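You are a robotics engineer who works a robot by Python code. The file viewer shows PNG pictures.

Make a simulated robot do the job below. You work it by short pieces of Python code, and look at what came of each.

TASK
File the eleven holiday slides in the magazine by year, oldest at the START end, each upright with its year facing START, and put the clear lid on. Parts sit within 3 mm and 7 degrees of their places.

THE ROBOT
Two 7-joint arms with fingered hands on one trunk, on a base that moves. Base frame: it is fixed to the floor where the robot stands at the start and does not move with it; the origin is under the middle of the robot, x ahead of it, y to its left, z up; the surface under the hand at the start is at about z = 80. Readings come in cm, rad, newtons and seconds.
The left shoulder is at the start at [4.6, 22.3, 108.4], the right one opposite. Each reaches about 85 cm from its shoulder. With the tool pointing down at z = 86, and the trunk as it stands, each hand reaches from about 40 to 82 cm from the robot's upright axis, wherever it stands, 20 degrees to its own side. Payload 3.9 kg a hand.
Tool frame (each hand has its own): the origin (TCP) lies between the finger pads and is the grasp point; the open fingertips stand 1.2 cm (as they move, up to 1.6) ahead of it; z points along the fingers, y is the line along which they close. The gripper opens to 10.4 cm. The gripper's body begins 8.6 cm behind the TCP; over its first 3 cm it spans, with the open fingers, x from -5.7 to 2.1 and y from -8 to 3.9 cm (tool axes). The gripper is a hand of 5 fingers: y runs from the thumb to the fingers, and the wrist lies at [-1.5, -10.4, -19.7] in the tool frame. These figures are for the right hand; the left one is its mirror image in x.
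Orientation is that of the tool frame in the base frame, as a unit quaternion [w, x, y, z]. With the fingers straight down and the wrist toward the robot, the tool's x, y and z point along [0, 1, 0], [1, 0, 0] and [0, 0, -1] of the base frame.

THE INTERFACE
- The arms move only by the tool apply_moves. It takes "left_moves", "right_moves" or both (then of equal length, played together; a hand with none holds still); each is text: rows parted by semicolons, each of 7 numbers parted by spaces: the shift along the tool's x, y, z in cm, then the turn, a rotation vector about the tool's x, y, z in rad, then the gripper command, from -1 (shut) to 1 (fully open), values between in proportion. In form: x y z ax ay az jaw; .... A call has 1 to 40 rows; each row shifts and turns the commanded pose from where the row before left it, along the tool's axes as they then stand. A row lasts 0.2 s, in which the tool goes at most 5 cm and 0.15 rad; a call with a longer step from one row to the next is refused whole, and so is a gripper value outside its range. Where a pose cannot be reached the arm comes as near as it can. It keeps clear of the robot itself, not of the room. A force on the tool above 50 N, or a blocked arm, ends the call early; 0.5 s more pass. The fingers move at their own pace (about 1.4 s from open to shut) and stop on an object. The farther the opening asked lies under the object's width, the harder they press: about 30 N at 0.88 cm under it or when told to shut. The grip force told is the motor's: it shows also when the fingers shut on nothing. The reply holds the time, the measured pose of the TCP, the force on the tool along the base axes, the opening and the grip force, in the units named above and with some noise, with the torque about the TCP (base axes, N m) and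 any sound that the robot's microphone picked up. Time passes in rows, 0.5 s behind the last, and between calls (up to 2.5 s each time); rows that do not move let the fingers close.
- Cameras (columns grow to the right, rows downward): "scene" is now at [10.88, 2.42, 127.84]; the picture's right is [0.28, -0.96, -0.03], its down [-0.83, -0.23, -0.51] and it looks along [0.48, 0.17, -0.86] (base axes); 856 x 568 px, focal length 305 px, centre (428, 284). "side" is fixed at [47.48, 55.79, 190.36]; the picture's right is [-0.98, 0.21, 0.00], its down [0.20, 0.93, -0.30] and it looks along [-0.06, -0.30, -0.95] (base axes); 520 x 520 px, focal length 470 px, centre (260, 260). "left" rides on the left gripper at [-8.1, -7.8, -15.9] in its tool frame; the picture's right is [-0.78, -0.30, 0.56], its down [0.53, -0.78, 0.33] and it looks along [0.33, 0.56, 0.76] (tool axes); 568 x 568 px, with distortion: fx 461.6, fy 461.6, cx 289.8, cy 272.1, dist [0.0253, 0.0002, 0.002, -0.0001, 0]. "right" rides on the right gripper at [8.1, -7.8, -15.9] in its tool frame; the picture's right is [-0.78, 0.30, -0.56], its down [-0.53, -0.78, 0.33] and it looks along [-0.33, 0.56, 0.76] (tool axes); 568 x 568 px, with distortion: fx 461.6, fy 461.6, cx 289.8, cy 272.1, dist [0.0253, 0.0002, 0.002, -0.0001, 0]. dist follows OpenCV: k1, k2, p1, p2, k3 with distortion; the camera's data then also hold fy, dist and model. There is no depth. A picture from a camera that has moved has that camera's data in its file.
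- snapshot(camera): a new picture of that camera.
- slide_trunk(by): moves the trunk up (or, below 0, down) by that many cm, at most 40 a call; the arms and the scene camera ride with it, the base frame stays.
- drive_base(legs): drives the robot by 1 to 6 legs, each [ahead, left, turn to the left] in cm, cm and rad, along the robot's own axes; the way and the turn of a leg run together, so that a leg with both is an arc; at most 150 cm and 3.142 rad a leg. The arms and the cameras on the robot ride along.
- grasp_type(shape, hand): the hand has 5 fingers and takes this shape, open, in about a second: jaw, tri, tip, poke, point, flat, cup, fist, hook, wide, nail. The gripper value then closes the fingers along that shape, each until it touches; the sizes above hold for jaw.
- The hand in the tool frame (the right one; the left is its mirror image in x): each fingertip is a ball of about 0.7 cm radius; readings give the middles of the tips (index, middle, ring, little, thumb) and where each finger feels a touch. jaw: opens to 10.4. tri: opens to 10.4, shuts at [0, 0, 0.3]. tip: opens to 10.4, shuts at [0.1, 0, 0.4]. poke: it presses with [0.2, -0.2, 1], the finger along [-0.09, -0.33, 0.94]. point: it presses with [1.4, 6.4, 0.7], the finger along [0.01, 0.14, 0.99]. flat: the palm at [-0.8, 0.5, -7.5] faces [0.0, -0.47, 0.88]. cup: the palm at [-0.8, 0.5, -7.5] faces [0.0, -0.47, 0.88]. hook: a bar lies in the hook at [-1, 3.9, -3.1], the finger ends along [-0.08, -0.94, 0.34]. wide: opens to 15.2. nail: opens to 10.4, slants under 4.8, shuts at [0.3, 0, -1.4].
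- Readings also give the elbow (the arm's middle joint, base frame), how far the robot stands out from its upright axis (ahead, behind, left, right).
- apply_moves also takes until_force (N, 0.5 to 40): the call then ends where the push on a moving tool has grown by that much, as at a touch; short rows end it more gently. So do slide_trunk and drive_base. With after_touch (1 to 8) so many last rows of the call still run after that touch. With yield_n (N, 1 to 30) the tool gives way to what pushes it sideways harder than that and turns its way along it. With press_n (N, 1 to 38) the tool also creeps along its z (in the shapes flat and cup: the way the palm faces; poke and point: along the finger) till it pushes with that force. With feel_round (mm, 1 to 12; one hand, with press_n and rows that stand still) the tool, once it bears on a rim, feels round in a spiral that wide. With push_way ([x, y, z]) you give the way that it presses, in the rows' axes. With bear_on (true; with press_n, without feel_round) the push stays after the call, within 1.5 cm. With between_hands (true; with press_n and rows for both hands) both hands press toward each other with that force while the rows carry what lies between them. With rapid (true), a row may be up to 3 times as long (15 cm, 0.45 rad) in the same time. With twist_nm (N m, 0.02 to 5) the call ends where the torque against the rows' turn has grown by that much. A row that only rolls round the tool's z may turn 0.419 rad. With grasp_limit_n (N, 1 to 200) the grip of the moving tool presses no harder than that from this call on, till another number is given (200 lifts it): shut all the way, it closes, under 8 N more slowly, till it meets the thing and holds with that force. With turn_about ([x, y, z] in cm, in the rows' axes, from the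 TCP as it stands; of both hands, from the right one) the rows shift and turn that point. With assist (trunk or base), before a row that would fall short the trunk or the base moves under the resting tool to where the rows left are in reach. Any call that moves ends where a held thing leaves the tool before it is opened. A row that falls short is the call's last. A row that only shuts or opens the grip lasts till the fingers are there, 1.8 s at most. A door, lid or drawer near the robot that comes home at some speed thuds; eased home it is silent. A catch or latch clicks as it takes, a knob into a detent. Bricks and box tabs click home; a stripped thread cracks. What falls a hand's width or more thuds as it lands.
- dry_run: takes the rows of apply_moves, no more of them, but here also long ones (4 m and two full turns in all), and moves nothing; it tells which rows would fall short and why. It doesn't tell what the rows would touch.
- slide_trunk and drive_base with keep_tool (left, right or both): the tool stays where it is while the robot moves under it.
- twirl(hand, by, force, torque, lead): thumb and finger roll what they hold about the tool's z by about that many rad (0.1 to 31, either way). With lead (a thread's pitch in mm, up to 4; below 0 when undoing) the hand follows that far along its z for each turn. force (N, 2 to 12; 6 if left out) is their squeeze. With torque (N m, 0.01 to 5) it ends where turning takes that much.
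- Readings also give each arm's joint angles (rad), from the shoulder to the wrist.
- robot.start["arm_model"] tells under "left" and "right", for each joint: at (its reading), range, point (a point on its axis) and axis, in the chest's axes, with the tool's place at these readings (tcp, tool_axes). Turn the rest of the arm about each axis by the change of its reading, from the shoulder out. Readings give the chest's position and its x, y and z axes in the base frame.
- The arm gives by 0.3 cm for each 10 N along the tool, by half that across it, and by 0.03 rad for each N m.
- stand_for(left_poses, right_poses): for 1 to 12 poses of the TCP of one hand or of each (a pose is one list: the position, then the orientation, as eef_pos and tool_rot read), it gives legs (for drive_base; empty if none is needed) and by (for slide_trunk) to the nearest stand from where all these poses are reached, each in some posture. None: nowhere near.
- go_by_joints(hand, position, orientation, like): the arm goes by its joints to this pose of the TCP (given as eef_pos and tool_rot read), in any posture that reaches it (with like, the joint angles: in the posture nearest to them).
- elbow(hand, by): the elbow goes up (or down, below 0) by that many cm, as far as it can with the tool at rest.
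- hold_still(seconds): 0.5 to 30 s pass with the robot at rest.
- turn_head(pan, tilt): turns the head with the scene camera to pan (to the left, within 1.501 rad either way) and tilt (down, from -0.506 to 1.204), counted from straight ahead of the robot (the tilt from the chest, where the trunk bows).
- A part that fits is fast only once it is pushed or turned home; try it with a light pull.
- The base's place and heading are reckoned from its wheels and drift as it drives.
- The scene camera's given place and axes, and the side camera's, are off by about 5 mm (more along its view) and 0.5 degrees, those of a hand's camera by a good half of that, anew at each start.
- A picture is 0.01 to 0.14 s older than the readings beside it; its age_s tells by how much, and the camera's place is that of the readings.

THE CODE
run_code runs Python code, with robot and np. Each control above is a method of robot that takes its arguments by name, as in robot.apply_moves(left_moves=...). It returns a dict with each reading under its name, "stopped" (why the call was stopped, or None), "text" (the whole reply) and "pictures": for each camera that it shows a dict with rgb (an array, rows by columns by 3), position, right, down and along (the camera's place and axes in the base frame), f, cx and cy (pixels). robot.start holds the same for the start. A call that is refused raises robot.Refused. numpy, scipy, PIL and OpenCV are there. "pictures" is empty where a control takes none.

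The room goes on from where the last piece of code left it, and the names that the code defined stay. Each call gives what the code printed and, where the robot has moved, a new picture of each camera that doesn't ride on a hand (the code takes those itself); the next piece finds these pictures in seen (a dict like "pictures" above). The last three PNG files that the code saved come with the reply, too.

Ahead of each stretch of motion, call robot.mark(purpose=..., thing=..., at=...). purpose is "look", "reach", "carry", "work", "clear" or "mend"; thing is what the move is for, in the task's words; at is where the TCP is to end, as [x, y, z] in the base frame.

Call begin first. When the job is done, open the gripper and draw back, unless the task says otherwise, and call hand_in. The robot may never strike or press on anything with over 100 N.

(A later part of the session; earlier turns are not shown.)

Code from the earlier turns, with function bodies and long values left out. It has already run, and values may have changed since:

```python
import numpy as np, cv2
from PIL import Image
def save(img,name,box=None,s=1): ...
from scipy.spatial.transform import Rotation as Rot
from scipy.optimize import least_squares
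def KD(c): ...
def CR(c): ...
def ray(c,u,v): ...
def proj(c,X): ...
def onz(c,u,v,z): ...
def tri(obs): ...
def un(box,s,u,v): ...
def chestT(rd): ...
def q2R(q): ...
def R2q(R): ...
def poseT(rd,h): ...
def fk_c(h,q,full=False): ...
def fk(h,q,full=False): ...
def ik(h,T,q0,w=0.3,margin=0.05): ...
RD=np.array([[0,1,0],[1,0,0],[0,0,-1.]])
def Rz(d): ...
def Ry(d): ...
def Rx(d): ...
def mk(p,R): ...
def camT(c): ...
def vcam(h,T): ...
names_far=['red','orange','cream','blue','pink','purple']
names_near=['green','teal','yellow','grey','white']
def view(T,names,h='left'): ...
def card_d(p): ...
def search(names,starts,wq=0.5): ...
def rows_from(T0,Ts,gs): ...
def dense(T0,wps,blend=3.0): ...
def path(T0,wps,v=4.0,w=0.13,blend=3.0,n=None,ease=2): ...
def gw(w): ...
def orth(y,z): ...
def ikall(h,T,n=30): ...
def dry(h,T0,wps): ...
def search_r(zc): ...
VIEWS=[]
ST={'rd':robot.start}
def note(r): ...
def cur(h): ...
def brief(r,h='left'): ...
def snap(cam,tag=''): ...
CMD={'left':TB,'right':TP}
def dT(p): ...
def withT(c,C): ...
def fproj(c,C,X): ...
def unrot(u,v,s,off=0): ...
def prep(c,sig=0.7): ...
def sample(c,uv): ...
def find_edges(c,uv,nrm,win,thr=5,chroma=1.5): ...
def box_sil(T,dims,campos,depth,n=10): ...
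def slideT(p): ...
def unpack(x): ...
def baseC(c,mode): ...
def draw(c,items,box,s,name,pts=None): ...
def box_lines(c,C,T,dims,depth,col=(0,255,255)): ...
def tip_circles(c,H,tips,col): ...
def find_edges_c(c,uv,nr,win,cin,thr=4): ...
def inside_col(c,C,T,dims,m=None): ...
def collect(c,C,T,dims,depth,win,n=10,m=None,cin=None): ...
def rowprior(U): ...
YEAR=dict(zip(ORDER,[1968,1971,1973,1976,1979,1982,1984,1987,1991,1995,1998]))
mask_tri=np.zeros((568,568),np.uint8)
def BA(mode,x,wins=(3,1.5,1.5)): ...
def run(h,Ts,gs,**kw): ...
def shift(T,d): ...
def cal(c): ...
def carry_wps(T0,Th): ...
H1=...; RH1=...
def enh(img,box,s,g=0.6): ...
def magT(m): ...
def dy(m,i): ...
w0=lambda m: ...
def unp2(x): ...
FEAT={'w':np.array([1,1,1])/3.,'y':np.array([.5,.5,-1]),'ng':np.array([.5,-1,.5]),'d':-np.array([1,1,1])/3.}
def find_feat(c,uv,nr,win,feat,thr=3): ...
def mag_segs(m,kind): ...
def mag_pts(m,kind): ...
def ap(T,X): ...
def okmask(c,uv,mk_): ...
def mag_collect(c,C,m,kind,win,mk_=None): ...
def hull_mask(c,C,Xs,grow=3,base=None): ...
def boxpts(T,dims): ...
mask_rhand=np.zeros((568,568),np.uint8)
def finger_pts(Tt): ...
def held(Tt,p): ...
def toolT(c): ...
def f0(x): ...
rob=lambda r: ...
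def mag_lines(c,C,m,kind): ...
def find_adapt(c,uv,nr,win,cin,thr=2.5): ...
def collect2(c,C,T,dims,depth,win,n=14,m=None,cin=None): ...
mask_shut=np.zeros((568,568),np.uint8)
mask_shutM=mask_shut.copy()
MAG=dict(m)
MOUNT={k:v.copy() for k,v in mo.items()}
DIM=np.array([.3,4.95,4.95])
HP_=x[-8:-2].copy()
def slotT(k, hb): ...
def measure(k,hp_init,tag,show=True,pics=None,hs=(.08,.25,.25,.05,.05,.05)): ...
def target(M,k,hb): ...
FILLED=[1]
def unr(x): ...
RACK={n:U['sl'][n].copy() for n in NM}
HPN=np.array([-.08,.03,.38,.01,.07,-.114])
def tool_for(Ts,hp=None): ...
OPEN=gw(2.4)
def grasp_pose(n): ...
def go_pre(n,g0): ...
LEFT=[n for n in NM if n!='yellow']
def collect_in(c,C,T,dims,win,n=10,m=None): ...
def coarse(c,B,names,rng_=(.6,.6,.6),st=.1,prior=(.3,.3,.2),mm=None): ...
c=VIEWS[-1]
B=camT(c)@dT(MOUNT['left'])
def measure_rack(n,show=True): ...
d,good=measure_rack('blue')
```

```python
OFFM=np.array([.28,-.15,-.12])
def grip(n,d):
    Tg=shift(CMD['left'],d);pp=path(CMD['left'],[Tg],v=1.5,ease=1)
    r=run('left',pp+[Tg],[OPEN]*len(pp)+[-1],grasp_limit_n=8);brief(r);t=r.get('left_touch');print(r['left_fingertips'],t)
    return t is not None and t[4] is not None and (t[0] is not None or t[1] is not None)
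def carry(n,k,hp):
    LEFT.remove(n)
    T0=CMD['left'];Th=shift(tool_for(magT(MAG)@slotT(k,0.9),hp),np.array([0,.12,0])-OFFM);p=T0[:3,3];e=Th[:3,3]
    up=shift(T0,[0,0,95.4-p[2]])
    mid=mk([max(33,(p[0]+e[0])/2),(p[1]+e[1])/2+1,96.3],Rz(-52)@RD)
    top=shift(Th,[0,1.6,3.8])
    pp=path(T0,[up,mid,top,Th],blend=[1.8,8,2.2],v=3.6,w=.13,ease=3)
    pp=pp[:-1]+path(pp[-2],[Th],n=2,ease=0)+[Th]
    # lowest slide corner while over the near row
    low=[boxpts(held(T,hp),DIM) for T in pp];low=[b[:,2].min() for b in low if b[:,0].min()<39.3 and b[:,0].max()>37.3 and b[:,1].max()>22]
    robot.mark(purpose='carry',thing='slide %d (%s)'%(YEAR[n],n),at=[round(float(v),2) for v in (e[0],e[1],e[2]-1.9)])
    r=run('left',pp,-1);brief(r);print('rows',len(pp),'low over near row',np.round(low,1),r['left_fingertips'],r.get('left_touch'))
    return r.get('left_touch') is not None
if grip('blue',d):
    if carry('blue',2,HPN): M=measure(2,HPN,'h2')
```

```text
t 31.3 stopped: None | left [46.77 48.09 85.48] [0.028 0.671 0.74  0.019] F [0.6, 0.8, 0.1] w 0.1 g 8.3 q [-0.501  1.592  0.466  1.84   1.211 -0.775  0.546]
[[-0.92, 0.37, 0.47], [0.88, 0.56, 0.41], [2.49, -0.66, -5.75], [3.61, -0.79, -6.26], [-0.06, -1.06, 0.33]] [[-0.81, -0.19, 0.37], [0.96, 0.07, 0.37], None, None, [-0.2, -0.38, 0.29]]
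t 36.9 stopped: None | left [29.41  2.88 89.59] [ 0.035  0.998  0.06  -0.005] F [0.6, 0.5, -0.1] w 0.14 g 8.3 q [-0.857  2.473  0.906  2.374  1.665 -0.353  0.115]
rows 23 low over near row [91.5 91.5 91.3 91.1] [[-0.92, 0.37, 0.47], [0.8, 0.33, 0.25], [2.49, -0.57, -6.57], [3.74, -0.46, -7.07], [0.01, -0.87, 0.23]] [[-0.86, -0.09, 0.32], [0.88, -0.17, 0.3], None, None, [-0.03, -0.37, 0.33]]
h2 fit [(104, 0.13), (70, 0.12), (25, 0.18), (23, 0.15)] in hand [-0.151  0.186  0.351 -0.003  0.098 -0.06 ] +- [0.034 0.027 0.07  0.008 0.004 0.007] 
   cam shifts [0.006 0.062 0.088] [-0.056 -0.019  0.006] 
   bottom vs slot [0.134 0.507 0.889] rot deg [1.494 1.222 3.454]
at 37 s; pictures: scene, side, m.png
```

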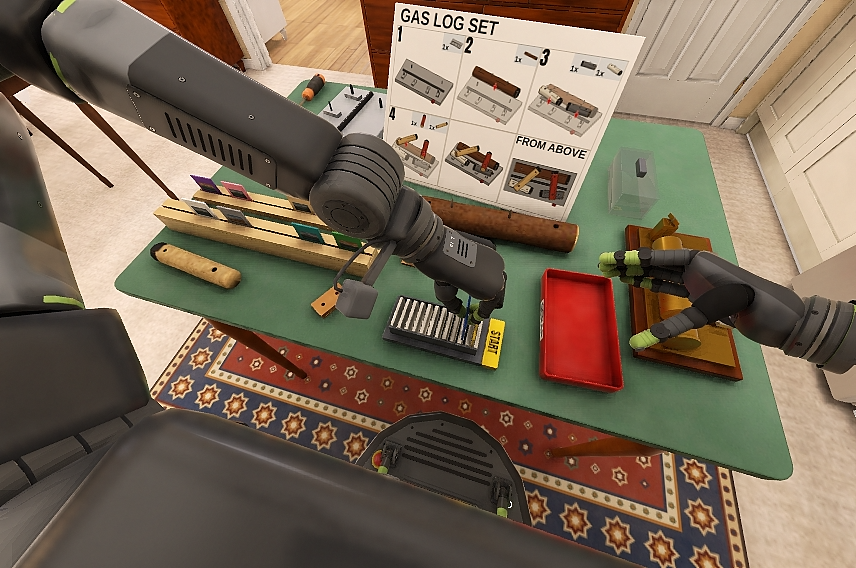

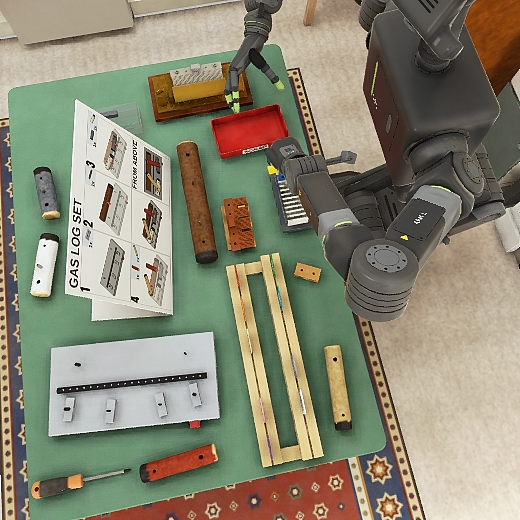

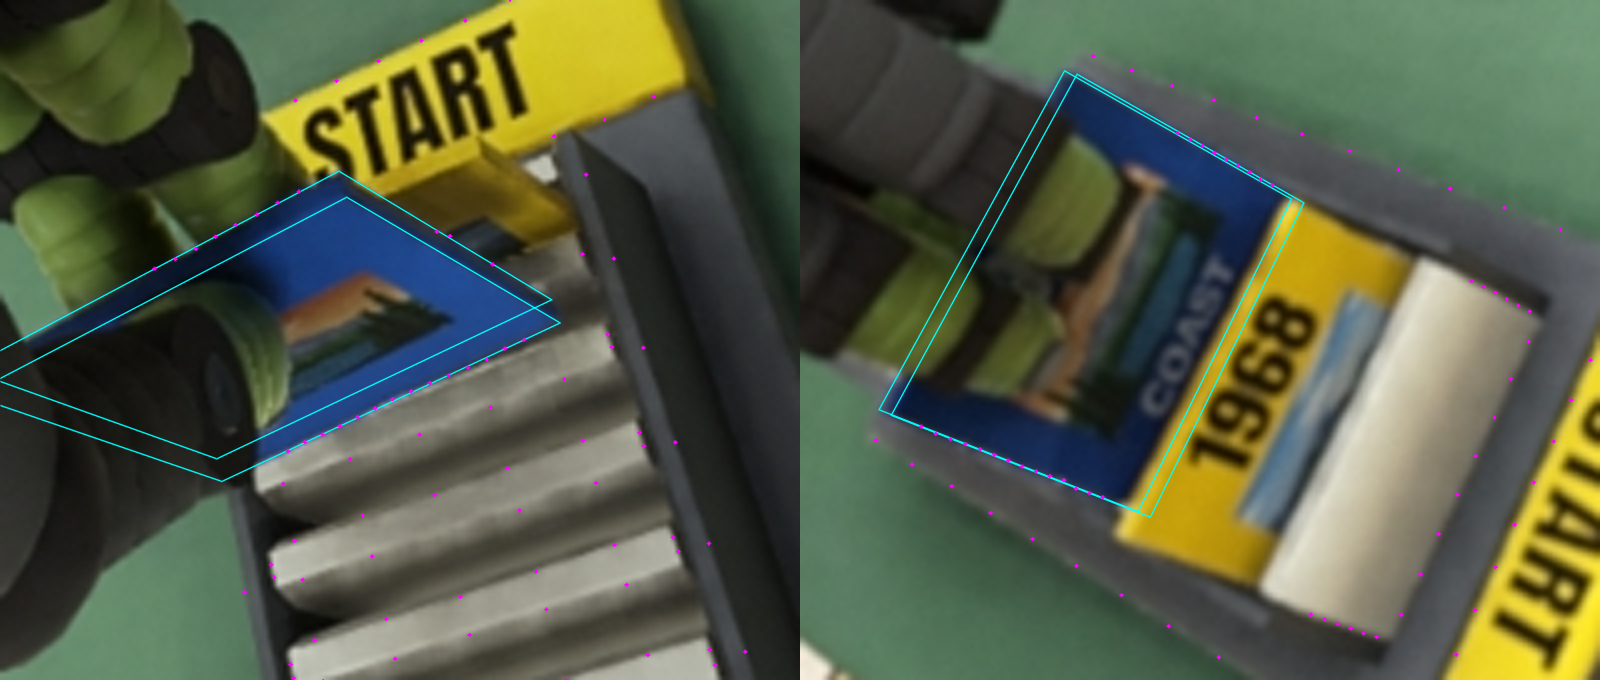

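```python
def closeup(M,name='m.png'):
    cl=dict(M['cl']);cl['rgb']=((cl['rgb']/255.)**.6*255).astype(np.uint8);cr=dict(M['cr']);cr['rgb']=((cr['rgb']/255.)**.6*255).astype(np.uint8)
    a=draw(cl,box_lines(cl,M['Cl'],M['Ts'],DIM,DIM[2]),(275,325,425,435),7,None);b=draw(cl,[],(275,325,425,435),7,None)
    Image.fromarray(np.vstack([a,b])).save(name)
closeup(M,'a.png')
```

```text
at 37 s; pictures: a.png
```

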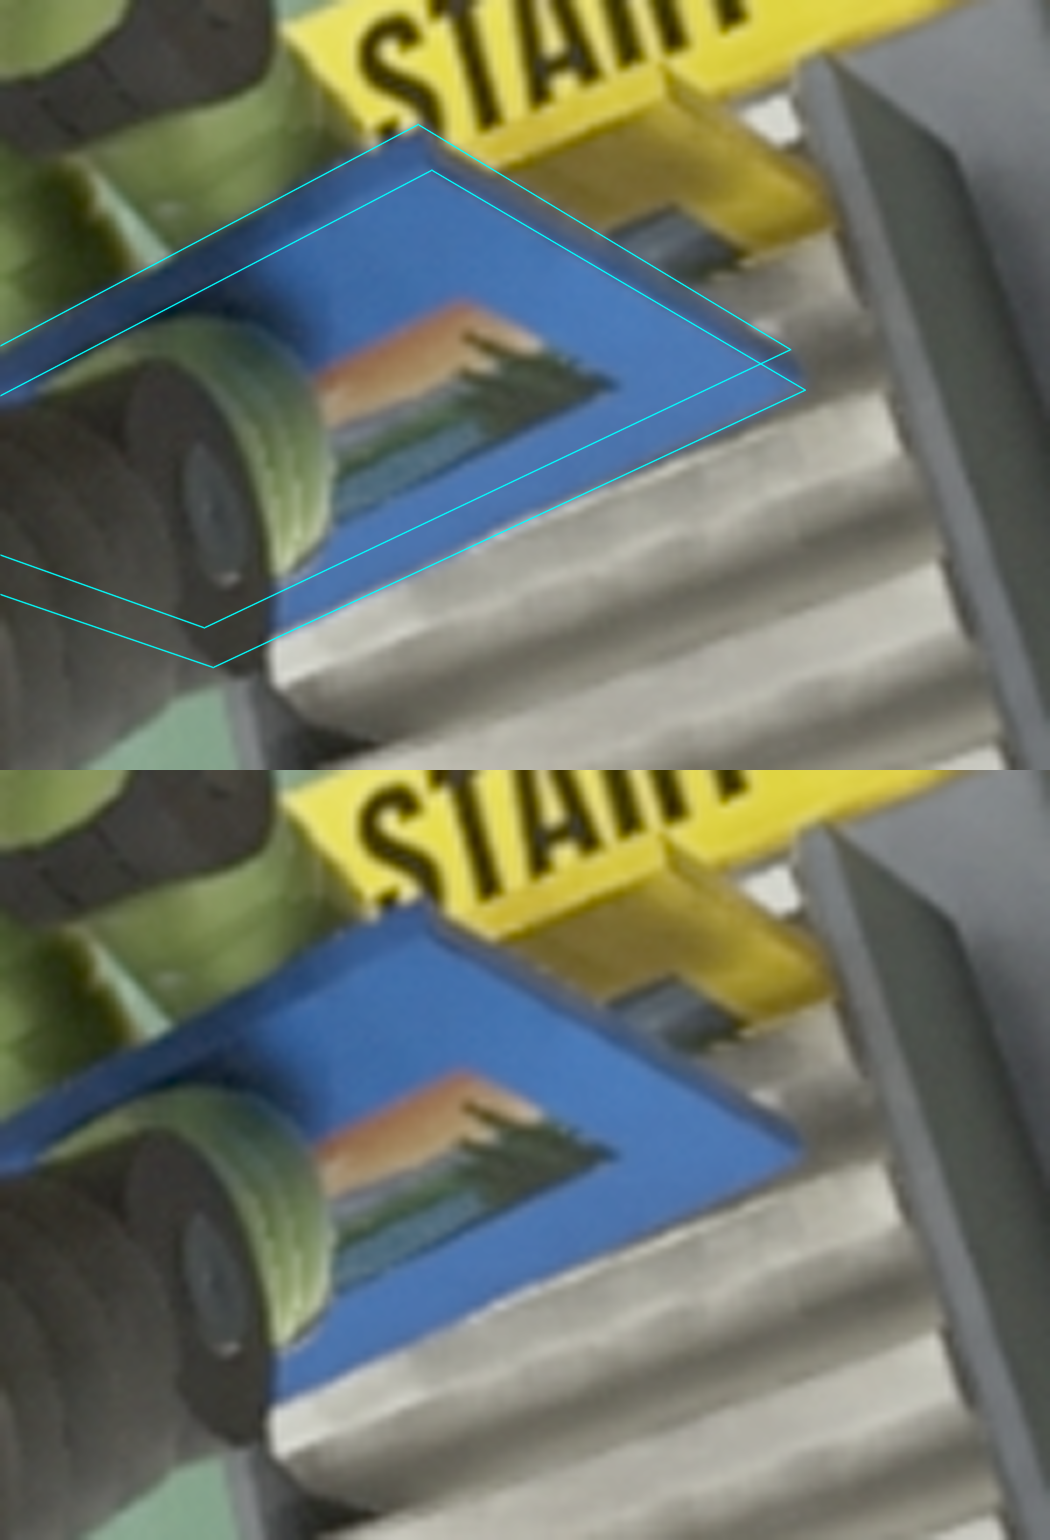

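```python
def rectify(c,C,Ts,side,s=80):
    g=np.meshgrid(np.linspace(-3,3,6*s),np.linspace(.5,-5.5,6*s));X=np.c_[np.full(g[0].size,side*DIM[0]/2),g[0].ravel(),g[1].ravel()]
    uv=fproj(c,C,ap(Ts,X)).astype(np.float32).reshape(6*s,6*s,2);a=cv2.remap(c['rgb'],uv[...,0],uv[...,1],cv2.INTER_CUBIC)
    for k in range(0,6*s,s//2): a[k,::4]=255;a[::4,k]=255
    return a
M1=measure(1,HP_,'h1',pics=(H1,RH1),show=False) if not FILLED.clear() else None
FILLED.append(1)
Image.fromarray(np.vstack([np.hstack([rectify(m_['cl'],m_['Cl'],m_['Ts'],-1,110),rectify(m_['cr'],m_['Cr'],m_['Ts'],1,110)]) for m_ in (M1,M)])).save('a.png')
```

```text
h1 fit [(118, 0.13), (85, 0.1), (30, 0.15), (38, 0.11)] in hand [-0.095  0.037  0.428  0.014  0.063 -0.114] +- [0.015 0.022 0.025 0.006 0.003 0.006] 
   cam shifts [-0.006  0.037 -0.02 ] [-0.075 -0.017  0.016] 
   bottom vs slot [0.063 0.216 2.541] rot deg [ 3.527 -0.774 -6.41 ]
at 37 s; pictures: a.png
```

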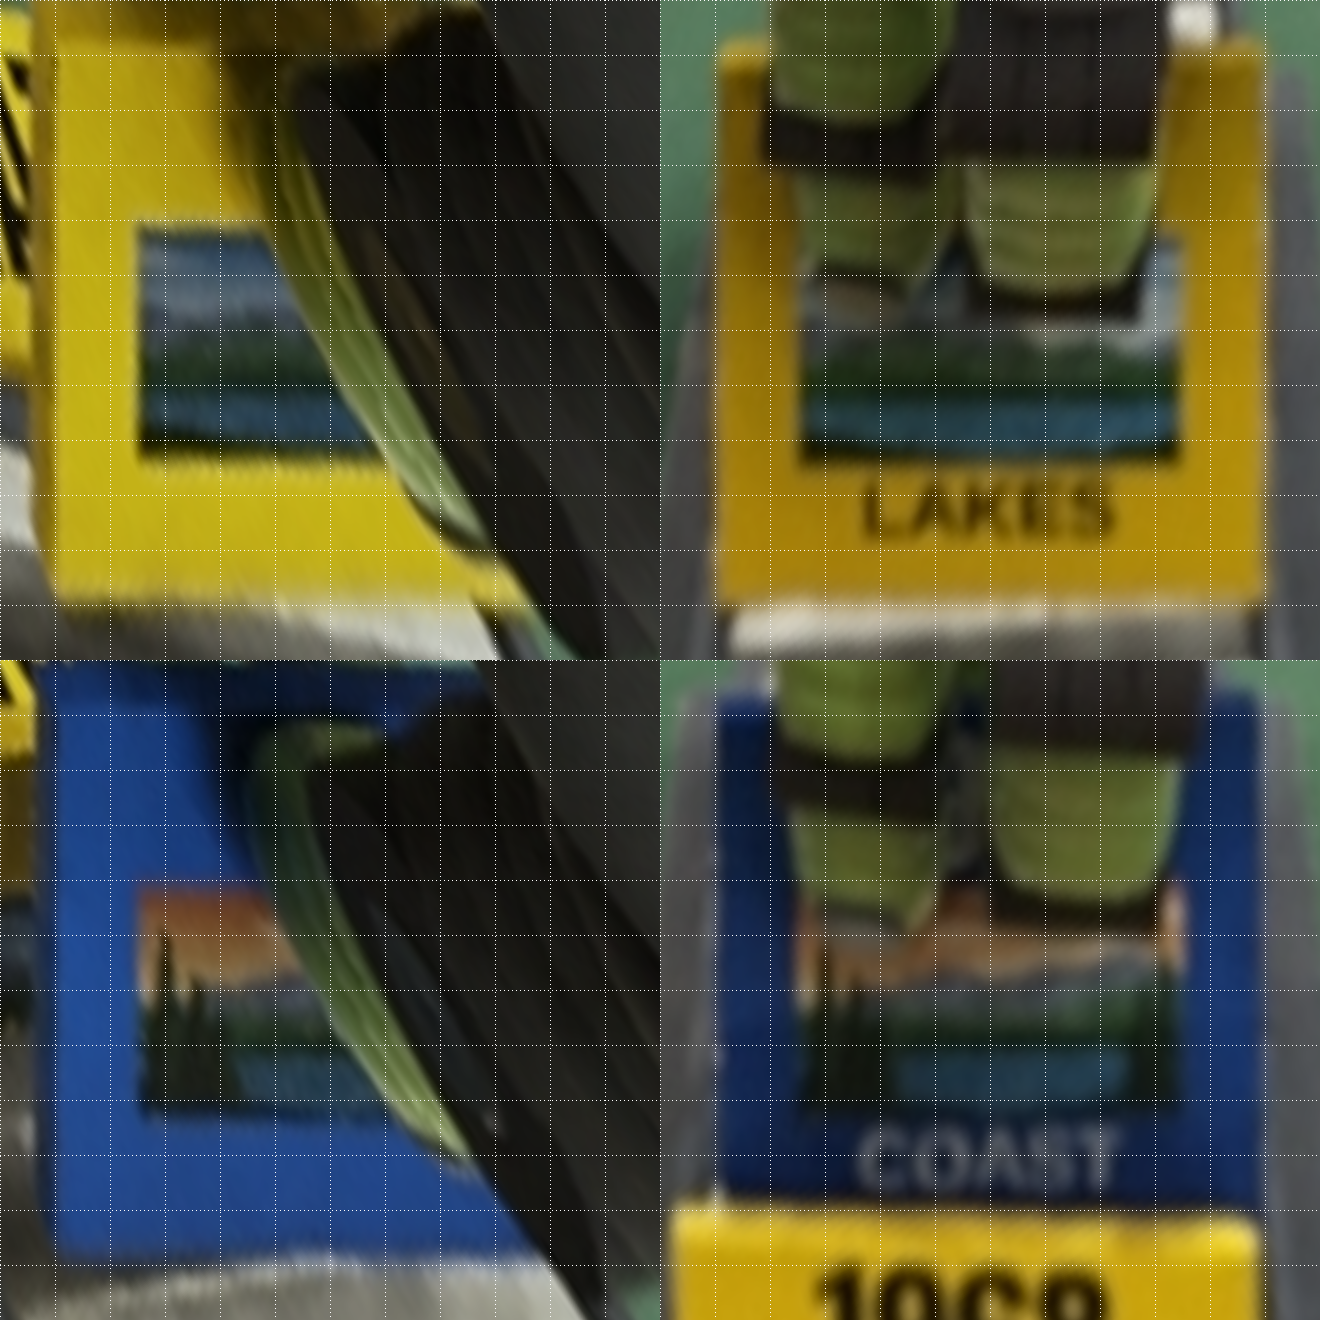

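```python
def collect_win(c,C,T,dims,win,m=None,n=10):
    e=T[:3,:3].T@(C[:3,3]-T[:3,3]);sx=np.sign(e[0])/2;u=np.linspace(.12,.88,n);w,z0,z1=1.73,-1.60,-3.69
    L_=[((sx,(2*a-1)*w,z0),(0,1,0),(0,0,-1)) for a in u]+[((sx,(2*a-1)*w,z1),(0,1,0),(0,0,1)) for a in u]+[((sx,s*w,z0+(z1-z0)*a),(0,0,1),(0,-s,0)) for a in u[::2] for s in (1,-1)]
    lp=np.array([a[0] for a in L_])/[1,dims[1],dims[2]];tg=np.array([a[1] for a in L_],float);ow=np.array([a[2] for a in L_],float)
    X=ap(T,lp*dims);uv=fproj(c,C,X);d=fproj(c,C,X+.01*tg@T[:3,:3].T)-uv;d/=np.linalg.norm(d,axis=1)[:,None];nr=np.c_[-d[:,1],d[:,0]]
    nr*=np.sign(((fproj(c,C,X+.01*ow@T[:3,:3].T)-uv)*nr).sum(1))[:,None]
    off,ok=find_adapt(c,uv,nr,win,inside_col(c,C,T,dims,m));ok&=okmask(c,uv,m)
    return lp[ok],(uv+off[:,None]*nr)[ok],nr[ok]
def measure(k,hp_init,tag,show=True,pics=None,hs=(.08,.25,.25,.05,.05,.07),first=True):
    cl,cr=pics if pics else (snap('left',tag),snap('right',tag))
    Tt=toolT(cl);B=[camT(cl)@dT(MOUNT['left']),camT(cr)@dT(MOUNT['right'])];TM=magT(MAG)
    x0_=np.r_[np.zeros(12),hp_init];s_=np.r_[[.12]*3,[.002]*3,[.1]*3,[.002]*3,hs];x=x0_.copy()
    def st(x):
        Cl=B[0]@dT(x[:6]);return Cl,B[1]@dT(x[6:12]),held(Cl@np.linalg.inv(B[0])@Tt,x[12:])
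    fl=[boxpts(TM@slotT(j,-MAG['dep']),DIM+[.25,.15,0]) for j in FILLED]
    fl=[np.c_[b[:,:2],np.maximum(b[:,2],MAG['z'])] for b in fl]
    PL=ap(TM,mag_pts(MAG,'L')[0]);PR=ap(TM,mag_pts(MAG,'R')[0])
    for it,(win,ws) in enumerate(((4,6),(2.5,4),(1.5,2.5),(1.5,1.5),(1.5,1.5)) if first else ((4,2),(2.5,2),(1.5,1.5),(1.5,1.5))):
        Cl,Cr,Ts=st(x)
        mR=hull_mask(cr,Cr,finger_pts(Tt),2,mask_rhand);mRs=hull_mask(cr,Cr,fl,2,mR)
        EM=[(cl,0,PL,*mag_collect(cl,Cl,MAG,'L',win,hull_mask(cl,Cl,[boxpts(Ts,DIM)]+fl,4,mask_shutM))),(cr,1,PR,*mag_collect(cr,Cr,MAG,'R',min(win,2.5),hull_mask(cr,Cr,[boxpts(Ts,DIM)],3,mRs)))]
        ES=[(cl,0,*collect2(cl,Cl,Ts,DIM,DIM[2],ws,16,mask_shut)),(cr,1,*collect2(cr,Cr,Ts,DIM,DIM[2],max(1.5,ws*.7),16,mRs))]
        if it>=2: ES+=[(cl,0,*collect_win(cl,Cl,Ts,DIM,1.5,mask_shut,14)),(cr,1,*collect_win(cr,Cr,Ts,DIM,1.5,mRs,14))]
        def f(x):
            S=st(x);r=[((fproj(c,S[i],Pp[ix])-uv)*nr).sum(1) if len(ix) else np.zeros(0) for c,i,Pp,ix,uv,nr in EM]+[((fproj(c,S[i],ap(S[2],lp*DIM))-uv)*nr).sum(1) if len(lp) else np.zeros(0) for c,i,lp,uv,nr in ES]
            f.r=r;return np.r_[rob(np.concatenate(r)/.4)*.7,(x-x0_)/s_]
        o=least_squares(f,x);x=o.x
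    f(x);Cl,Cr,Ts=st(x);rel=np.linalg.inv(TM)@Ts
    bot=ap(rel,np.array([[0,0,-DIM[2]]]))[0]-[0,dy(MAG,k+.5),0];rv=np.degrees(Rot.from_matrix(rel[:3,:3]@Rz(90)).as_rotvec())
    cov=np.linalg.inv(o.jac.T@o.jac);q=[(len(a),round(float(np.median(np.abs(a))),2) if len(a) else 9) for a in f.r]
    print(tag,'fit',q,'in hand',x[12:],'+-',np.sqrt(np.diag(cov))[12:],'\n   cam shifts',x[:3],x[6:9],'\n   bottom vs slot',bot,'rot deg',rv)
    if show:
        a=draw(cl,box_lines(cl,Cl,Ts,DIM,DIM[2]),(250,300,450,470),4,None,np.vstack([EM[0][4],ES[0][3],ES[2][3]]))
        u=fproj(cr,Cr,ap(Ts,np.array([[0,0,-4.]])))[0].astype(int);u0=int(np.clip(u[0]-75,0,400));v0=int(np.clip(u[1]-65,0,430))
        b=draw(cr,box_lines(cr,Cr,Ts,DIM,DIM[2]),(u0,v0,u0+160,v0+136),5,None,np.vstack([EM[1][4],ES[1][3],ES[3][3]]));Image.fromarray(np.hstack([a,b])).save(show if isinstance(show,str) else 'm.png')
    good=q[0][0]>25 and q[2][0]>=14 and q[3][0]>=10 and max(a[1] for a in q[:4])<.4
    return dict(Ts=Ts,hp=x[12:].copy(),bot=bot,rv=rv,cl=cl,cr=cr,Cl=Cl,Cr=Cr,good=good)
M=measure(2,HPN,'h2',show=False)
T1=target(M,2,0.25);print(T1[:3,3]-CMD['left'][:3,3])
pp=path(CMD['left'],[T1],n=3,ease=1)
r=run('left',pp+[T1],-1,until_force=3);brief(r);print(r['left_fingertips'],r.get('left_touch'))
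M=measure(2,M['hp'],'h2b',first=False)
```

```text
h2 fit [(104, 0.13), (70, 0.13), (35, 0.17), (22, 0.15), (9, 0.29), (4, 0.14)] in hand [-0.348  0.215  0.819  0.001  0.087 -0.065] +- [0.018 0.018 0.03  0.005 0.003 0.007] 
   cam shifts [0.012 0.049 0.079] [-0.058 -0.027  0.051] 
   bottom vs slot [0.164 0.687 1.349] rot deg [0.898 0.911 3.147]
[-0.255 -0.614 -1.094]
t 37.9 stopped: None | left [29.17  2.36 88.45] [0.045 0.999 0.029 0.002] F [0.0, 0.2, 0.5] w 0.14 g 8.4 q [-0.894  2.494  0.892  2.365  1.639 -0.312  0.059]
[[-0.92, 0.37, 0.47], [0.8, 0.33, 0.25], [2.49, -0.57, -6.57], [3.74, -0.46, -7.07], [0.01, -0.87, 0.23]] [[-0.79, -0.09, 0.28], [0.85, -0.08, 0.25], None, None, [-0.01, -0.38, 0.33]]
h2b fit [(91, 0.17), (67, 0.11), (34, 0.11), (16, 0.2), (8, 0.35), (0, 9)] in hand [-0.409  0.203  0.895  0.008  0.077 -0.047] +- [0.033 0.025 0.063 0.007 0.004 0.008] 
   cam shifts [ 0.11  -0.075  0.026] [-0.074 -0.015  0.059] 
   bottom vs slot [0.025 0.079 0.302] rot deg [-0.66  -0.599  0.858]
at 38 s; pictures: scene, side, m.png
```

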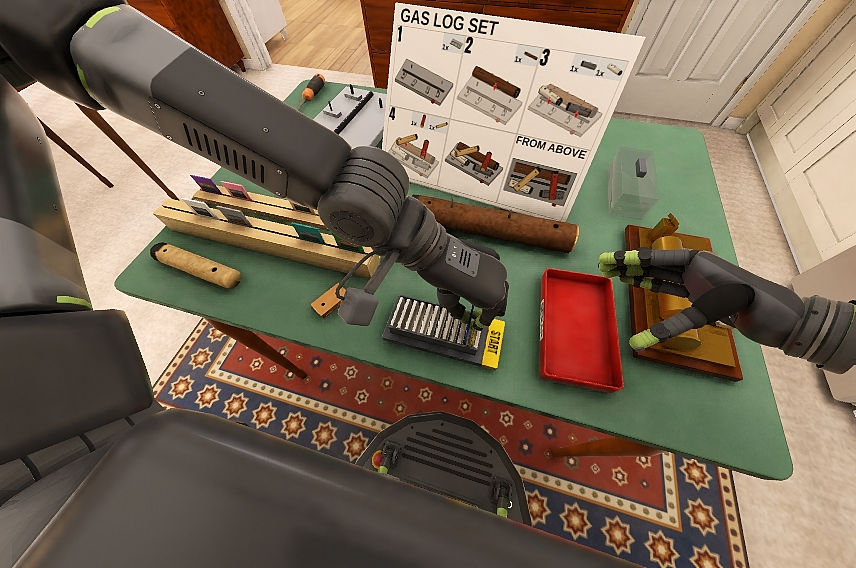

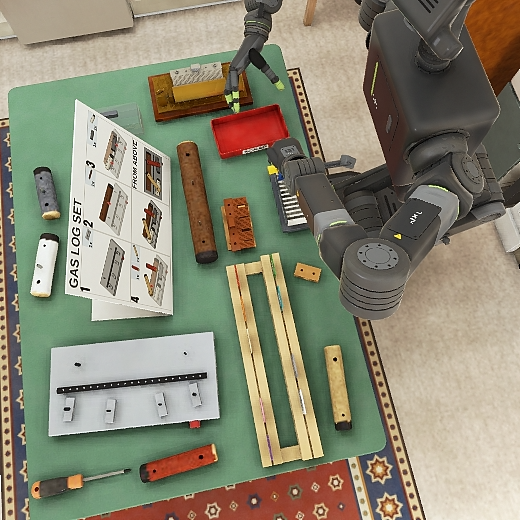

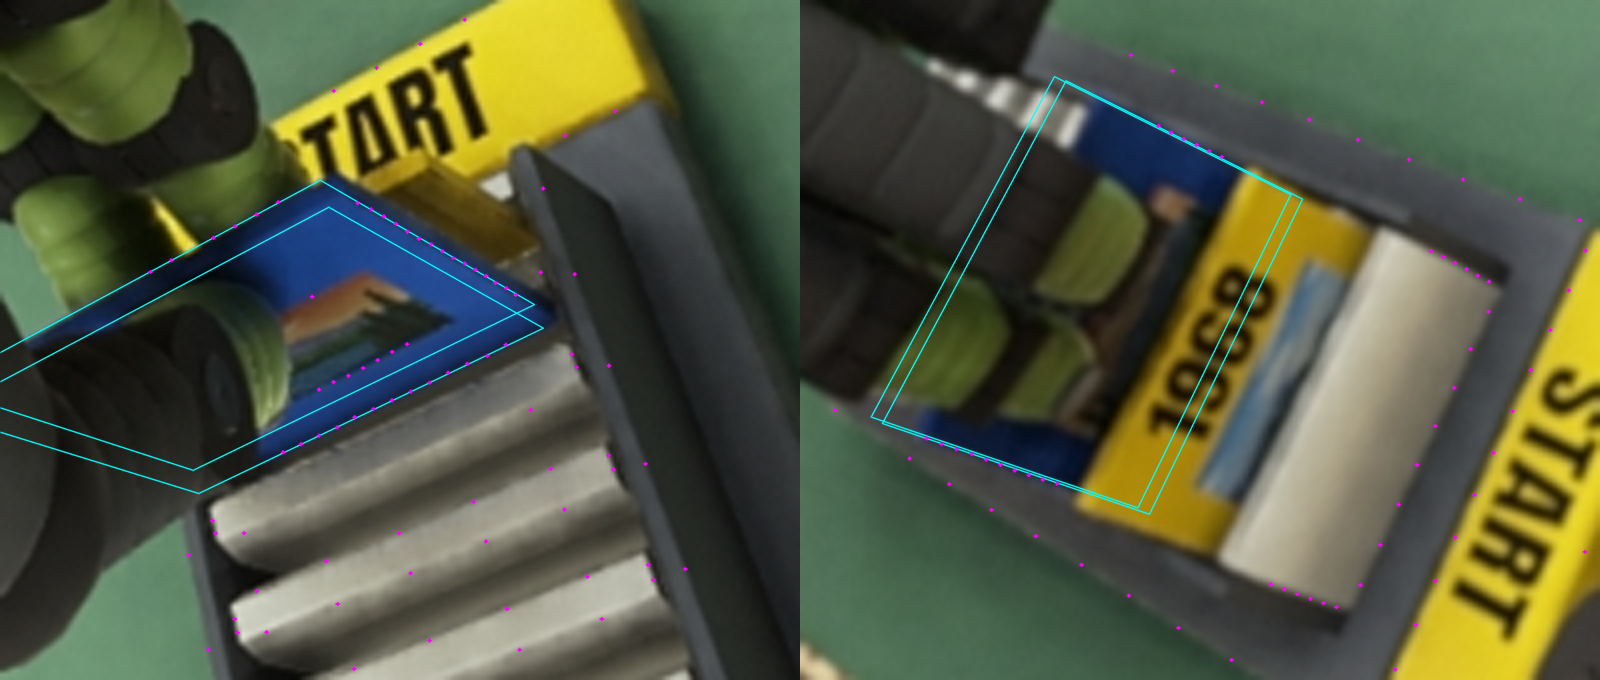

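```python
def slide_edges(Ts,campos):
    e=Ts[:3,:3].T@(campos-Ts[:3,3]);sx=np.sign(e[0])/2;W,H=DIM[1],DIM[2];L_=[]
    u=np.linspace(.03,.97,28);v=np.linspace(.05,.95,18)
    for s in (sx,-sx): L_+=[((s*DIM[0],(a-.5)*W,0),(0,1,0),1.) for a in u]
    L_+=[((sx*DIM[0],(a-.5)*W,-H),(0,1,0),1.) for a in u]
    for sy in (1,-1):
        L_+=[((sx*DIM[0],sy*W/2,-a*H),(0,0,1),1.) for a in v]
        if sy*e[1]>W/2+1: L_+=[((-sx*DIM[0],sy*W/2,-a*H),(0,0,1),1.) for a in v]
        L_+=[((sx*DIM[0],sy*1.73,-1.6-a*2.09),(0,0,1),1.) for a in np.linspace(.08,.92,10)]
    for z in (-1.6,-3.69): L_+=[((sx*DIM[0],a*1.73,z),(0,1,0),1.) for a in np.linspace(-.93,.93,20)]
    return np.array([a[0] for a in L_]),np.array([a[1] for a in L_],float)
def touch_y(rd_):
    t=rd_.get('left_touch')
    if not t or t[4] is None: return None
    f_=[a for a in t[:2] if a is not None]
    if not f_: return None
    return (np.mean([a[1] for a in f_])+t[4][1])/2 if len(f_)==2 else t[4][1]+.135
def cem(views,Tt,hp0,hs,ty,seed=0):
    g=np.random.default_rng(seed);Ts=held(Tt,hp0);data=[]
    for c,C,mm in views:
        lp,tg=slide_edges(Ts,C[:3,3]);uv=fproj(c,C,ap(Ts,lp));d=fproj(c,C,ap(Ts,lp+.01*tg))-uv;d/=np.linalg.norm(d,axis=1)[:,None]
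        ok=okmask(c,uv,mm);lp=lp[ok];nr=np.c_[-d[:,1],d[:,0]][ok];uv=uv[ok]
        s=np.arange(-16,16.01,.25);pr=np.sqrt(sample(c,uv[:,None]+s[None,:,None]*nr[:,None])+8)
        G=np.zeros(pr.shape[:2]);G[:,3:-3]=np.linalg.norm(pr[:,6:]-pr[:,:-6],axis=-1)
        from scipy.ndimage import maximum_filter1d
        Gm=maximum_filter1d(G,9,axis=1);G=np.tanh(G/.9)*(G/(Gm+1e-6))**3
        data.append((c,C,lp,uv,nr,G))
    def score(P_):
        Rs=Rot.from_rotvec(P_[:,3:]).as_matrix();T0=Tt@mk([0,0,0],RD);sc=-.5*(((P_-hp0)/hs)**2).sum(1)*1.5
        if ty is not None: sc-=.5*((P_[:,0]-P_[:,4]*(P_[:,2]+.3)-ty)/.04)**2*1.5
        for c,C,lp,uv,nr,G in data:
            X=ap(T0,(np.einsum('nij,mj->nmi',Rs,lp)+P_[:,None,:3]).reshape(-1,3))
            o=((fproj(c,C,X).reshape(len(P_),-1,2)-uv)*nr).sum(-1);j=np.clip(np.round((o+16)*4).astype(int),0,G.shape[1]-1)
            sc=sc+G[np.arange(len(lp))[None],j].sum(1)
        return sc
    P_=hp0+g.normal(size=(20000,6))*hs
    if ty is not None: P_[:,0]=ty+P_[:,4]*(P_[:,2]+.3)+g.normal(size=len(P_))*.05
    sc=score(P_)
    for it,w in enumerate((.4,.3,.2,.12,.08,.05)):
        j=np.argsort(-sc)[:max(5,100>>it)];E_=P_[j]
        P_=np.vstack([E_,E_[g.integers(len(E_),size=4000)]+g.normal(size=(4000,6))*np.array([.08,.15,.15,.03,.04,.06])*w]);sc=score(P_)
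    j=np.argmax(sc);return P_[j],sc[j],sum(len(d_[2]) for d_ in data)
def finger_pts(Tt):
    out=[]
    for x in (-.9,.85):
        P_=np.array([[x+a,y,z] for a,y,z in [(s*.75,-.1,1.0) for s in (1,-1)]+[(s*.75,1.1,1.0) for s in (1,-1)]+[(s*.95,3.3,-1.5) for s in (1,-1)]+[(s*1.05,6,-6) for s in (1,-1)]+[(s*.8,-.1,-.5) for s in (1,-1)]+[(s*1.05,2,-7) for s in (1,-1)]]);out.append(ap(Tt,P_))
    out.append(ap(Tt,np.array([[x,y,z] for x in (1.8,5) for y,z in ((-1,-5),(4,-3),(6,-8),(0,-9))])))
    return out
def measure(k,hp_init,tag,show=True,pics=None,first=True):
    cl,cr=pics if pics else (snap('left',tag),snap('right',tag))
    hs=np.array((.1,.18,.14,.025,.035,.07) if first else (.05,.06,.06,.012,.015,.025));ty=touch_y(cl['rd'])
    Tt=toolT(cl);B=[camT(cl)@dT(MOUNT['left']),camT(cr)@dT(MOUNT['right'])];TM=magT(MAG)
    x0_=np.r_[np.zeros(12),hp_init];s_=np.r_[[.12]*3,[.002]*3,[.1]*3,[.002]*3,hs];x=x0_.copy()
    def st(x):
        Cl=B[0]@dT(x[:6]);A=Cl@np.linalg.inv(B[0])@Tt;return Cl,B[1]@dT(x[6:12]),held(A,x[12:]),A
    fl=[boxpts(TM@slotT(j,-MAG['dep']),DIM+[.2,.15,0]) for j in FILLED]
    fl=[np.c_[b[:,:2],np.maximum(b[:,2],MAG['z'])] for b in fl]
    PL=ap(TM,mag_pts(MAG,'L')[0]);PR=ap(TM,mag_pts(MAG,'R')[0])
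    for it,win in enumerate((4.5,2.5,1.5,1.5,1.5)):
        Cl,Cr,Ts,A=st(x)
        mR=hull_mask(cr,Cr,finger_pts(A),1,mask_rhand);mRs=hull_mask(cr,Cr,fl,2,mR);gr=9 if it<3 else 4
        EM=[(cl,0,PL,*mag_collect(cl,Cl,MAG,'L',win,hull_mask(cl,Cl,[boxpts(Ts,DIM)]+fl,gr,mask_shutM))),(cr,1,PR,*mag_collect(cr,Cr,MAG,'R',min(win,2.5),hull_mask(cr,Cr,[boxpts(Ts,DIM)],gr-1,mRs)))]
        ES=[]
        if it>=3:
            mLs=mask_shut
            if it==3:
                x[12:],scb,N=cem([(cl,Cl,mLs),(cr,Cr,mRs)],A,hp_init,hs,ty);hc=x[12:].copy();Ts=st(x)[2]
            for c,i,C,mm in ((cl,0,Cl,mLs),(cr,1,Cr,mRs)):
                lp,tg=slide_edges(Ts,C[:3,3]);uv=fproj(c,C,ap(Ts,lp));d=fproj(c,C,ap(Ts,lp+.01*tg))-uv;d/=np.linalg.norm(d,axis=1)[:,None];nr=np.c_[-d[:,1],d[:,0]]
                F=sample(c,uv-1.3*nr)-sample(c,uv+1.3*nr);mu=F.mean(1,keepdims=True);F=F-.5*mu;F/=np.linalg.norm(F,axis=1,keepdims=True)+1e-9
                off,ok=find_feat(c,uv,nr,1.0,F,3.5);ok&=okmask(c,uv,mm)&(np.abs(off)<1.2)
                ok&=ap(Ts,lp)[:,2]>MAG['z']+.1
                ES.append((c,i,lp[ok],(uv+off[:,None]*nr)[ok],nr[ok]))
        def f(x):
            S=st(x);r=[((fproj(c,S[i],Pp[ix])-uv)*nr).sum(1) if len(ix) else np.zeros(0) for c,i,Pp,ix,uv,nr in EM]+[((fproj(c,S[i],ap(S[2],lp))-uv)*nr).sum(1) if len(lp) else np.zeros(0) for c,i,lp,uv,nr in ES]
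            f.r=r;return np.r_[rob(np.concatenate(r)/.4)*.6,(x-x0_)/s_,0 if ty is None else (x[12]-x[16]*(x[14]+.3)-ty)/.04]
        o=least_squares(f,x);x=o.x
    f(x);Cl,Cr,Ts,A=st(x);rel=np.linalg.inv(TM)@Ts
    bot=ap(rel,np.array([[0,0,-DIM[2]]]))[0]-[0,dy(MAG,k+.5),0];rv=np.degrees(Rot.from_matrix(rel[:3,:3]@Rz(90)).as_rotvec())
    q=[(len(a),round(float(np.median(np.abs(a))),2) if len(a) else 9) for a in f.r];dt=None if ty is None else round(x[12]-x[16]*(x[14]+.3)-ty,3)
    print(tag,'fit',q,'search',hc,round(scb/N,2),'in hand',x[12:],'vs touch',dt,'\n   cam shifts',x[:3],x[6:9],'\n   bottom vs slot',bot,'rot deg',rv)
    if show:
        a=draw(cl,box_lines(cl,Cl,Ts,DIM,DIM[2]),(250,300,450,470),4,None,np.vstack([EM[0][4],ES[0][3]]))
        u=fproj(cr,Cr,ap(Ts,np.array([[0,0,-3.]])))[0].astype(int);u0=int(np.clip(u[0]-60,0,400));v0=int(np.clip(u[1]-55,0,450))
        b=draw(cr,box_lines(cr,Cr,Ts,DIM,DIM[2]),(u0,v0,u0+130,v0+113),6,None,np.vstack([EM[1][4],ES[1][3]]));Image.fromarray(np.hstack([a[:678],b])).save(show if isinstance(show,str) else 'm.png')
    good=q[0][0]>25 and q[2][0]>=35 and q[3][0]>=15 and max(a[1] for a in q)<.4 and (dt is None or abs(dt)<.1) and abs(x[14]-hp_init[2])<.25
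    return dict(Ts=Ts,hp=x[12:].copy(),bot=bot,rv=rv,cl=cl,cr=cr,Cl=Cl,Cr=Cr,good=good)
byt=lambda t:[v for v in VIEWS if v['tag']==t][:2]
FILLED.clear();measure(1,HPN,'h1',pics=(H1,RH1),show=False);measure(1,HPN,'h1d',pics=byt('h1d'),show=False);FILLED.append(1)
Ma=measure(2,HPN,'h2',pics=byt('h2'),show='a.png')
M=measure(2,Ma['hp'],'h2b',pics=byt('h2b'),first=False);print(M['good'])
```

```text
h1 fit [(118, 0.13), (85, 0.11), (111, 0.2), (111, 0.18)] search [-0.09   0.022  0.448  0.018  0.064 -0.11 ] 0.82 in hand [-0.079  0.043  0.406  0.013  0.066 -0.106] vs touch 0.002 
   cam shifts [-0.009  0.024 -0.019] [-0.088  0.005  0.051] 
   bottom vs slot [0.065 0.217 2.522] rot deg [ 3.758 -0.73  -5.919]
h1d fit [(97, 0.16), (67, 0.12), (111, 0.14), (99, 0.18)] search [-0.076  0.029  0.415  0.003  0.076 -0.113] 0.84 in hand [-0.07   0.043  0.395  0.001  0.075 -0.11 ] vs touch 0.005 
   cam shifts [ 0.068 -0.059 -0.082] [-0.08  -0.012  0.044] 
   bottom vs slot [-0.085  0.069  0.196] rot deg [ 0.238  0.413 -0.092]
h2 fit [(104, 0.15), (70, 0.14), (105, 0.21), (68, 0.23)] search [-0.143  0.192  0.321 -0.002  0.096 -0.056] 0.71 in hand [-0.147  0.196  0.334 -0.002  0.098 -0.051] vs touch 0.04 
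   cam shifts [0.028 0.066 0.093] [-0.045 -0.049 -0.013] 
   bottom vs slot [0.148 0.503 0.863] rot deg [1.516 1.144 3.951]
h2b fit [(90, 0.17), (67, 0.11), (84, 0.18), (25, 0.22)] search [-0.154  0.205  0.357 -0.     0.099 -0.042] 0.8 in hand [-0.167  0.213  0.349 -0.002  0.099 -0.034] vs touch 0.001 
   cam shifts [ 0.113 -0.073  0.025] [-0.066 -0.01   0.027] 
   bottom vs slot [-0.001 -0.104 -0.221] rot deg [0.568 0.012 1.608]
True
at 38 s; pictures: a.png, m.png
```

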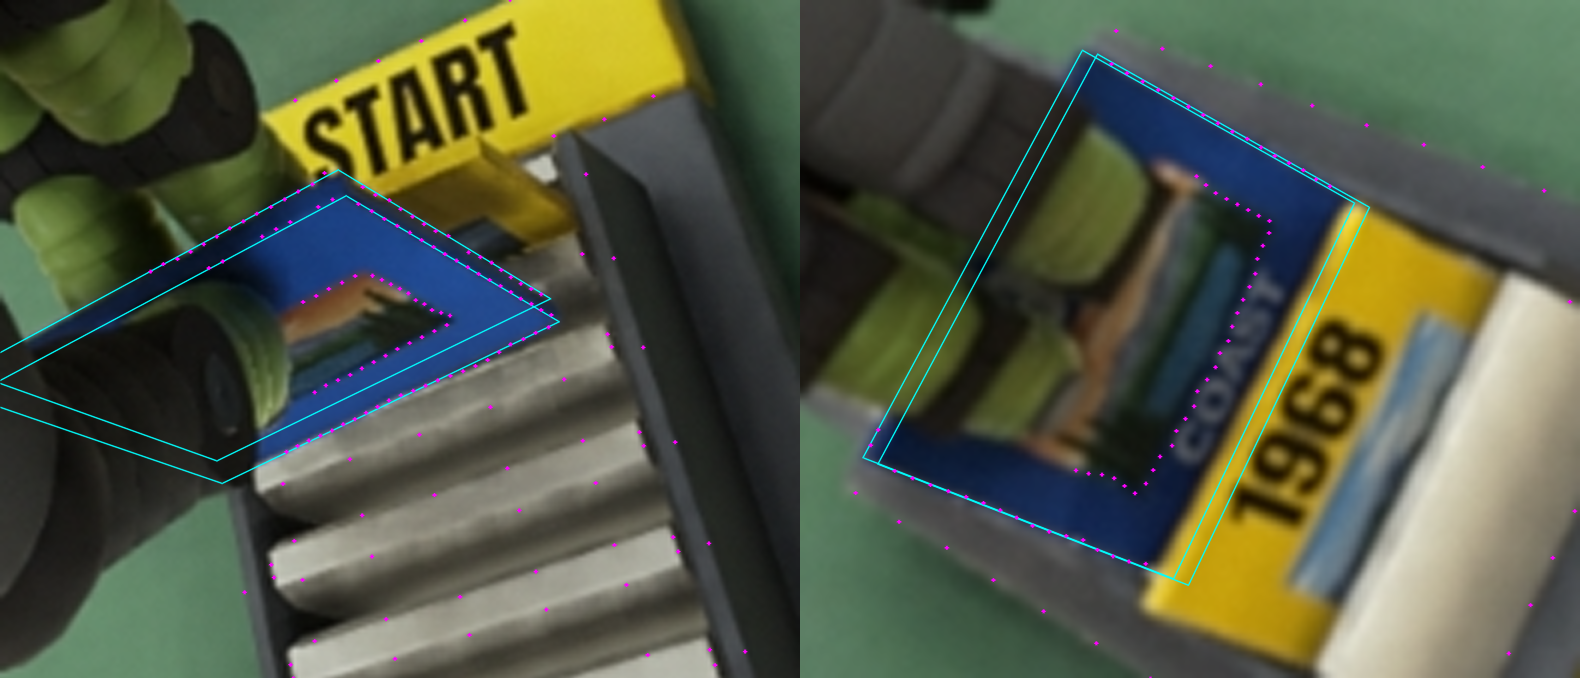

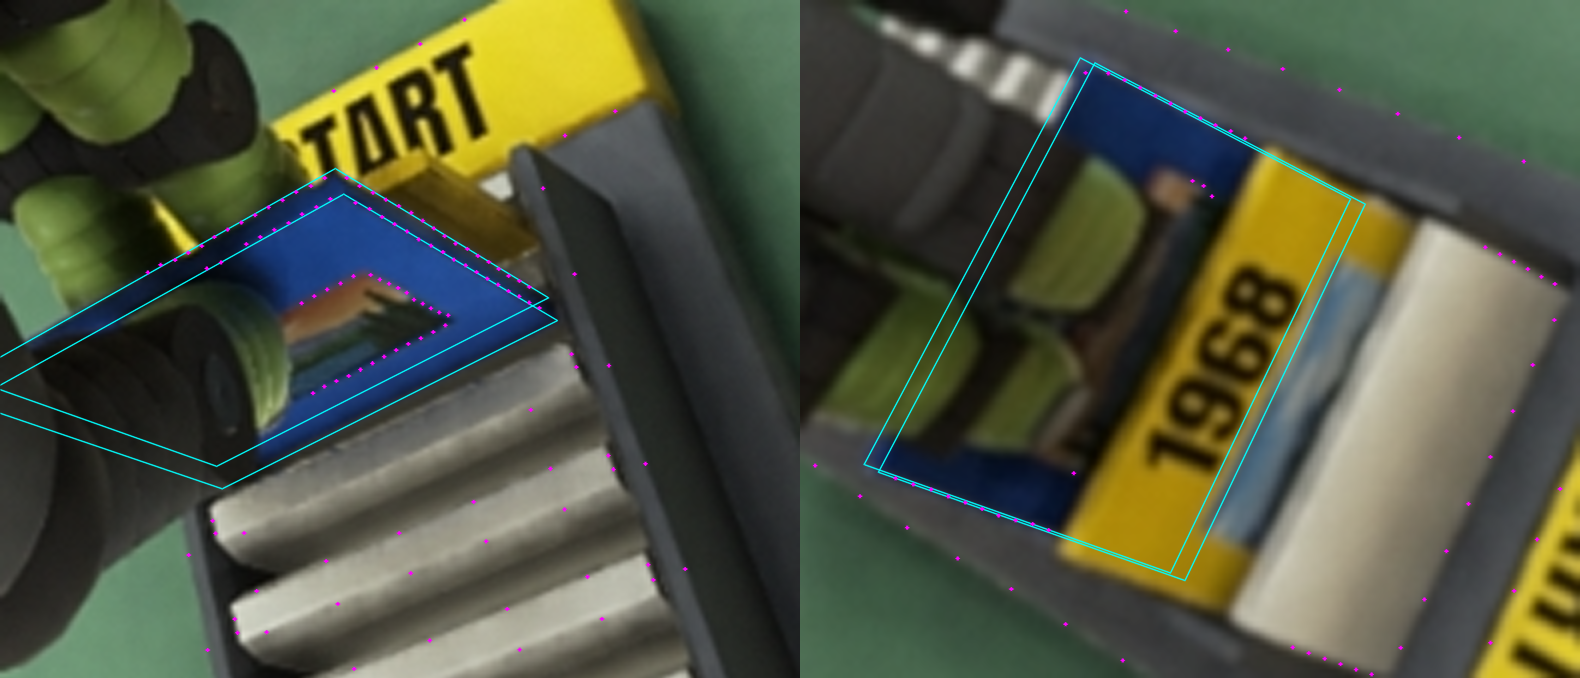

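```python
def insert(M,k,depth=None):
    if depth is None: depth=min(1.0,MAG['dep']-(M['hp'][2]+1.15+.12))
    Te=target(M,k,-depth);h=M['bot'][2];T0=CMD['left']
    hs_=np.linspace(h,-depth,max(3,int(np.ceil((h+depth)/.3)))+1)[1:]
    Ts_=[shift(Te,[0,0,a+depth]) for a in hs_]
    if h>.2: Ts_=[shift(Te,[0,0,max(h-.12,.2)+depth])]+Ts_
    r=run('left',Ts_,-1,until_force=2.5);brief(r);print('depth',round(depth,2),r['left_fingertips'],r.get('left_touch'));return r
def check(k,tag,name='s.png'):
    c=snap('left',tag);cr=snap('right',tag);TM=magT(MAG)
    Cl=camT(c)@dT(MOUNT['left']);Cr=camT(cr)@dT(MOUNT['right']);Ts=TM@slotT(k,-MAG['dep'])
    u=fproj(cr,Cr,ap(Ts,np.array([[0,0,-1.]])))[0].astype(int);u0=int(np.clip(u[0]-60,0,400));v0=int(np.clip(u[1]-55,0,450))
    a=draw(c,box_lines(c,Cl,Ts,DIM,2.4),(250,300,450,470),4,None);b=draw(cr,box_lines(cr,Cr,Ts,DIM,2.4),(u0,v0,u0+130,v0+113),6,None)
    Image.fromarray(np.hstack([a[:678],b])).save(name)
def release(n,k):
    T=CMD['left'];robot.mark(purpose='clear',thing='slide %d (%s)'%(YEAR[n],n),at=[round(float(v),2) for v in T[:3,3]])
    r=run('left',[T],gw(.9));brief(r);print(r['left_fingertips'],r.get('left_touch'));FILLED.append(k);check(k,'rel%d'%k)
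r=insert(M,2)
check(2,'ins2','a.png')
if not r['stopped']: release('blue',2)
```

```text
t 38.9 stopped: None | left [29.12  2.26 87.8 ] [0.049 0.999 0.017 0.002] F [-0.7, -0.6, -1.0] w 0.19 g 7.5 q [-0.92   2.487  0.883  2.36   1.648 -0.298  0.003]
depth 0.95 [[-0.92, 0.37, 0.47], [0.8, 0.33, 0.25], [2.49, -0.57, -6.57], [3.74, -0.46, -7.07], [0.01, -0.87, 0.23]] [[-0.92, -0.09, 0.31], [0.94, -0.15, 0.31], None, None, [-0.09, -0.35, 0.34]]
t 40.2 stopped: None | left [29.14  2.28 87.78] [0.049 0.999 0.018 0.002] F [0.3, -0.1, 0.0] w 1.06 g 0.1 q [-0.92   2.489  0.883  2.358  1.646 -0.298  0.003]
[[-0.86, 1.06, 0.41], [0.78, 1.11, 0.39], [2.52, -0.62, -5.92], [3.58, -0.77, -6.63], [0.05, -1.19, 0.2]] None
at 40 s; pictures: scene, side, a.png, s.png
```

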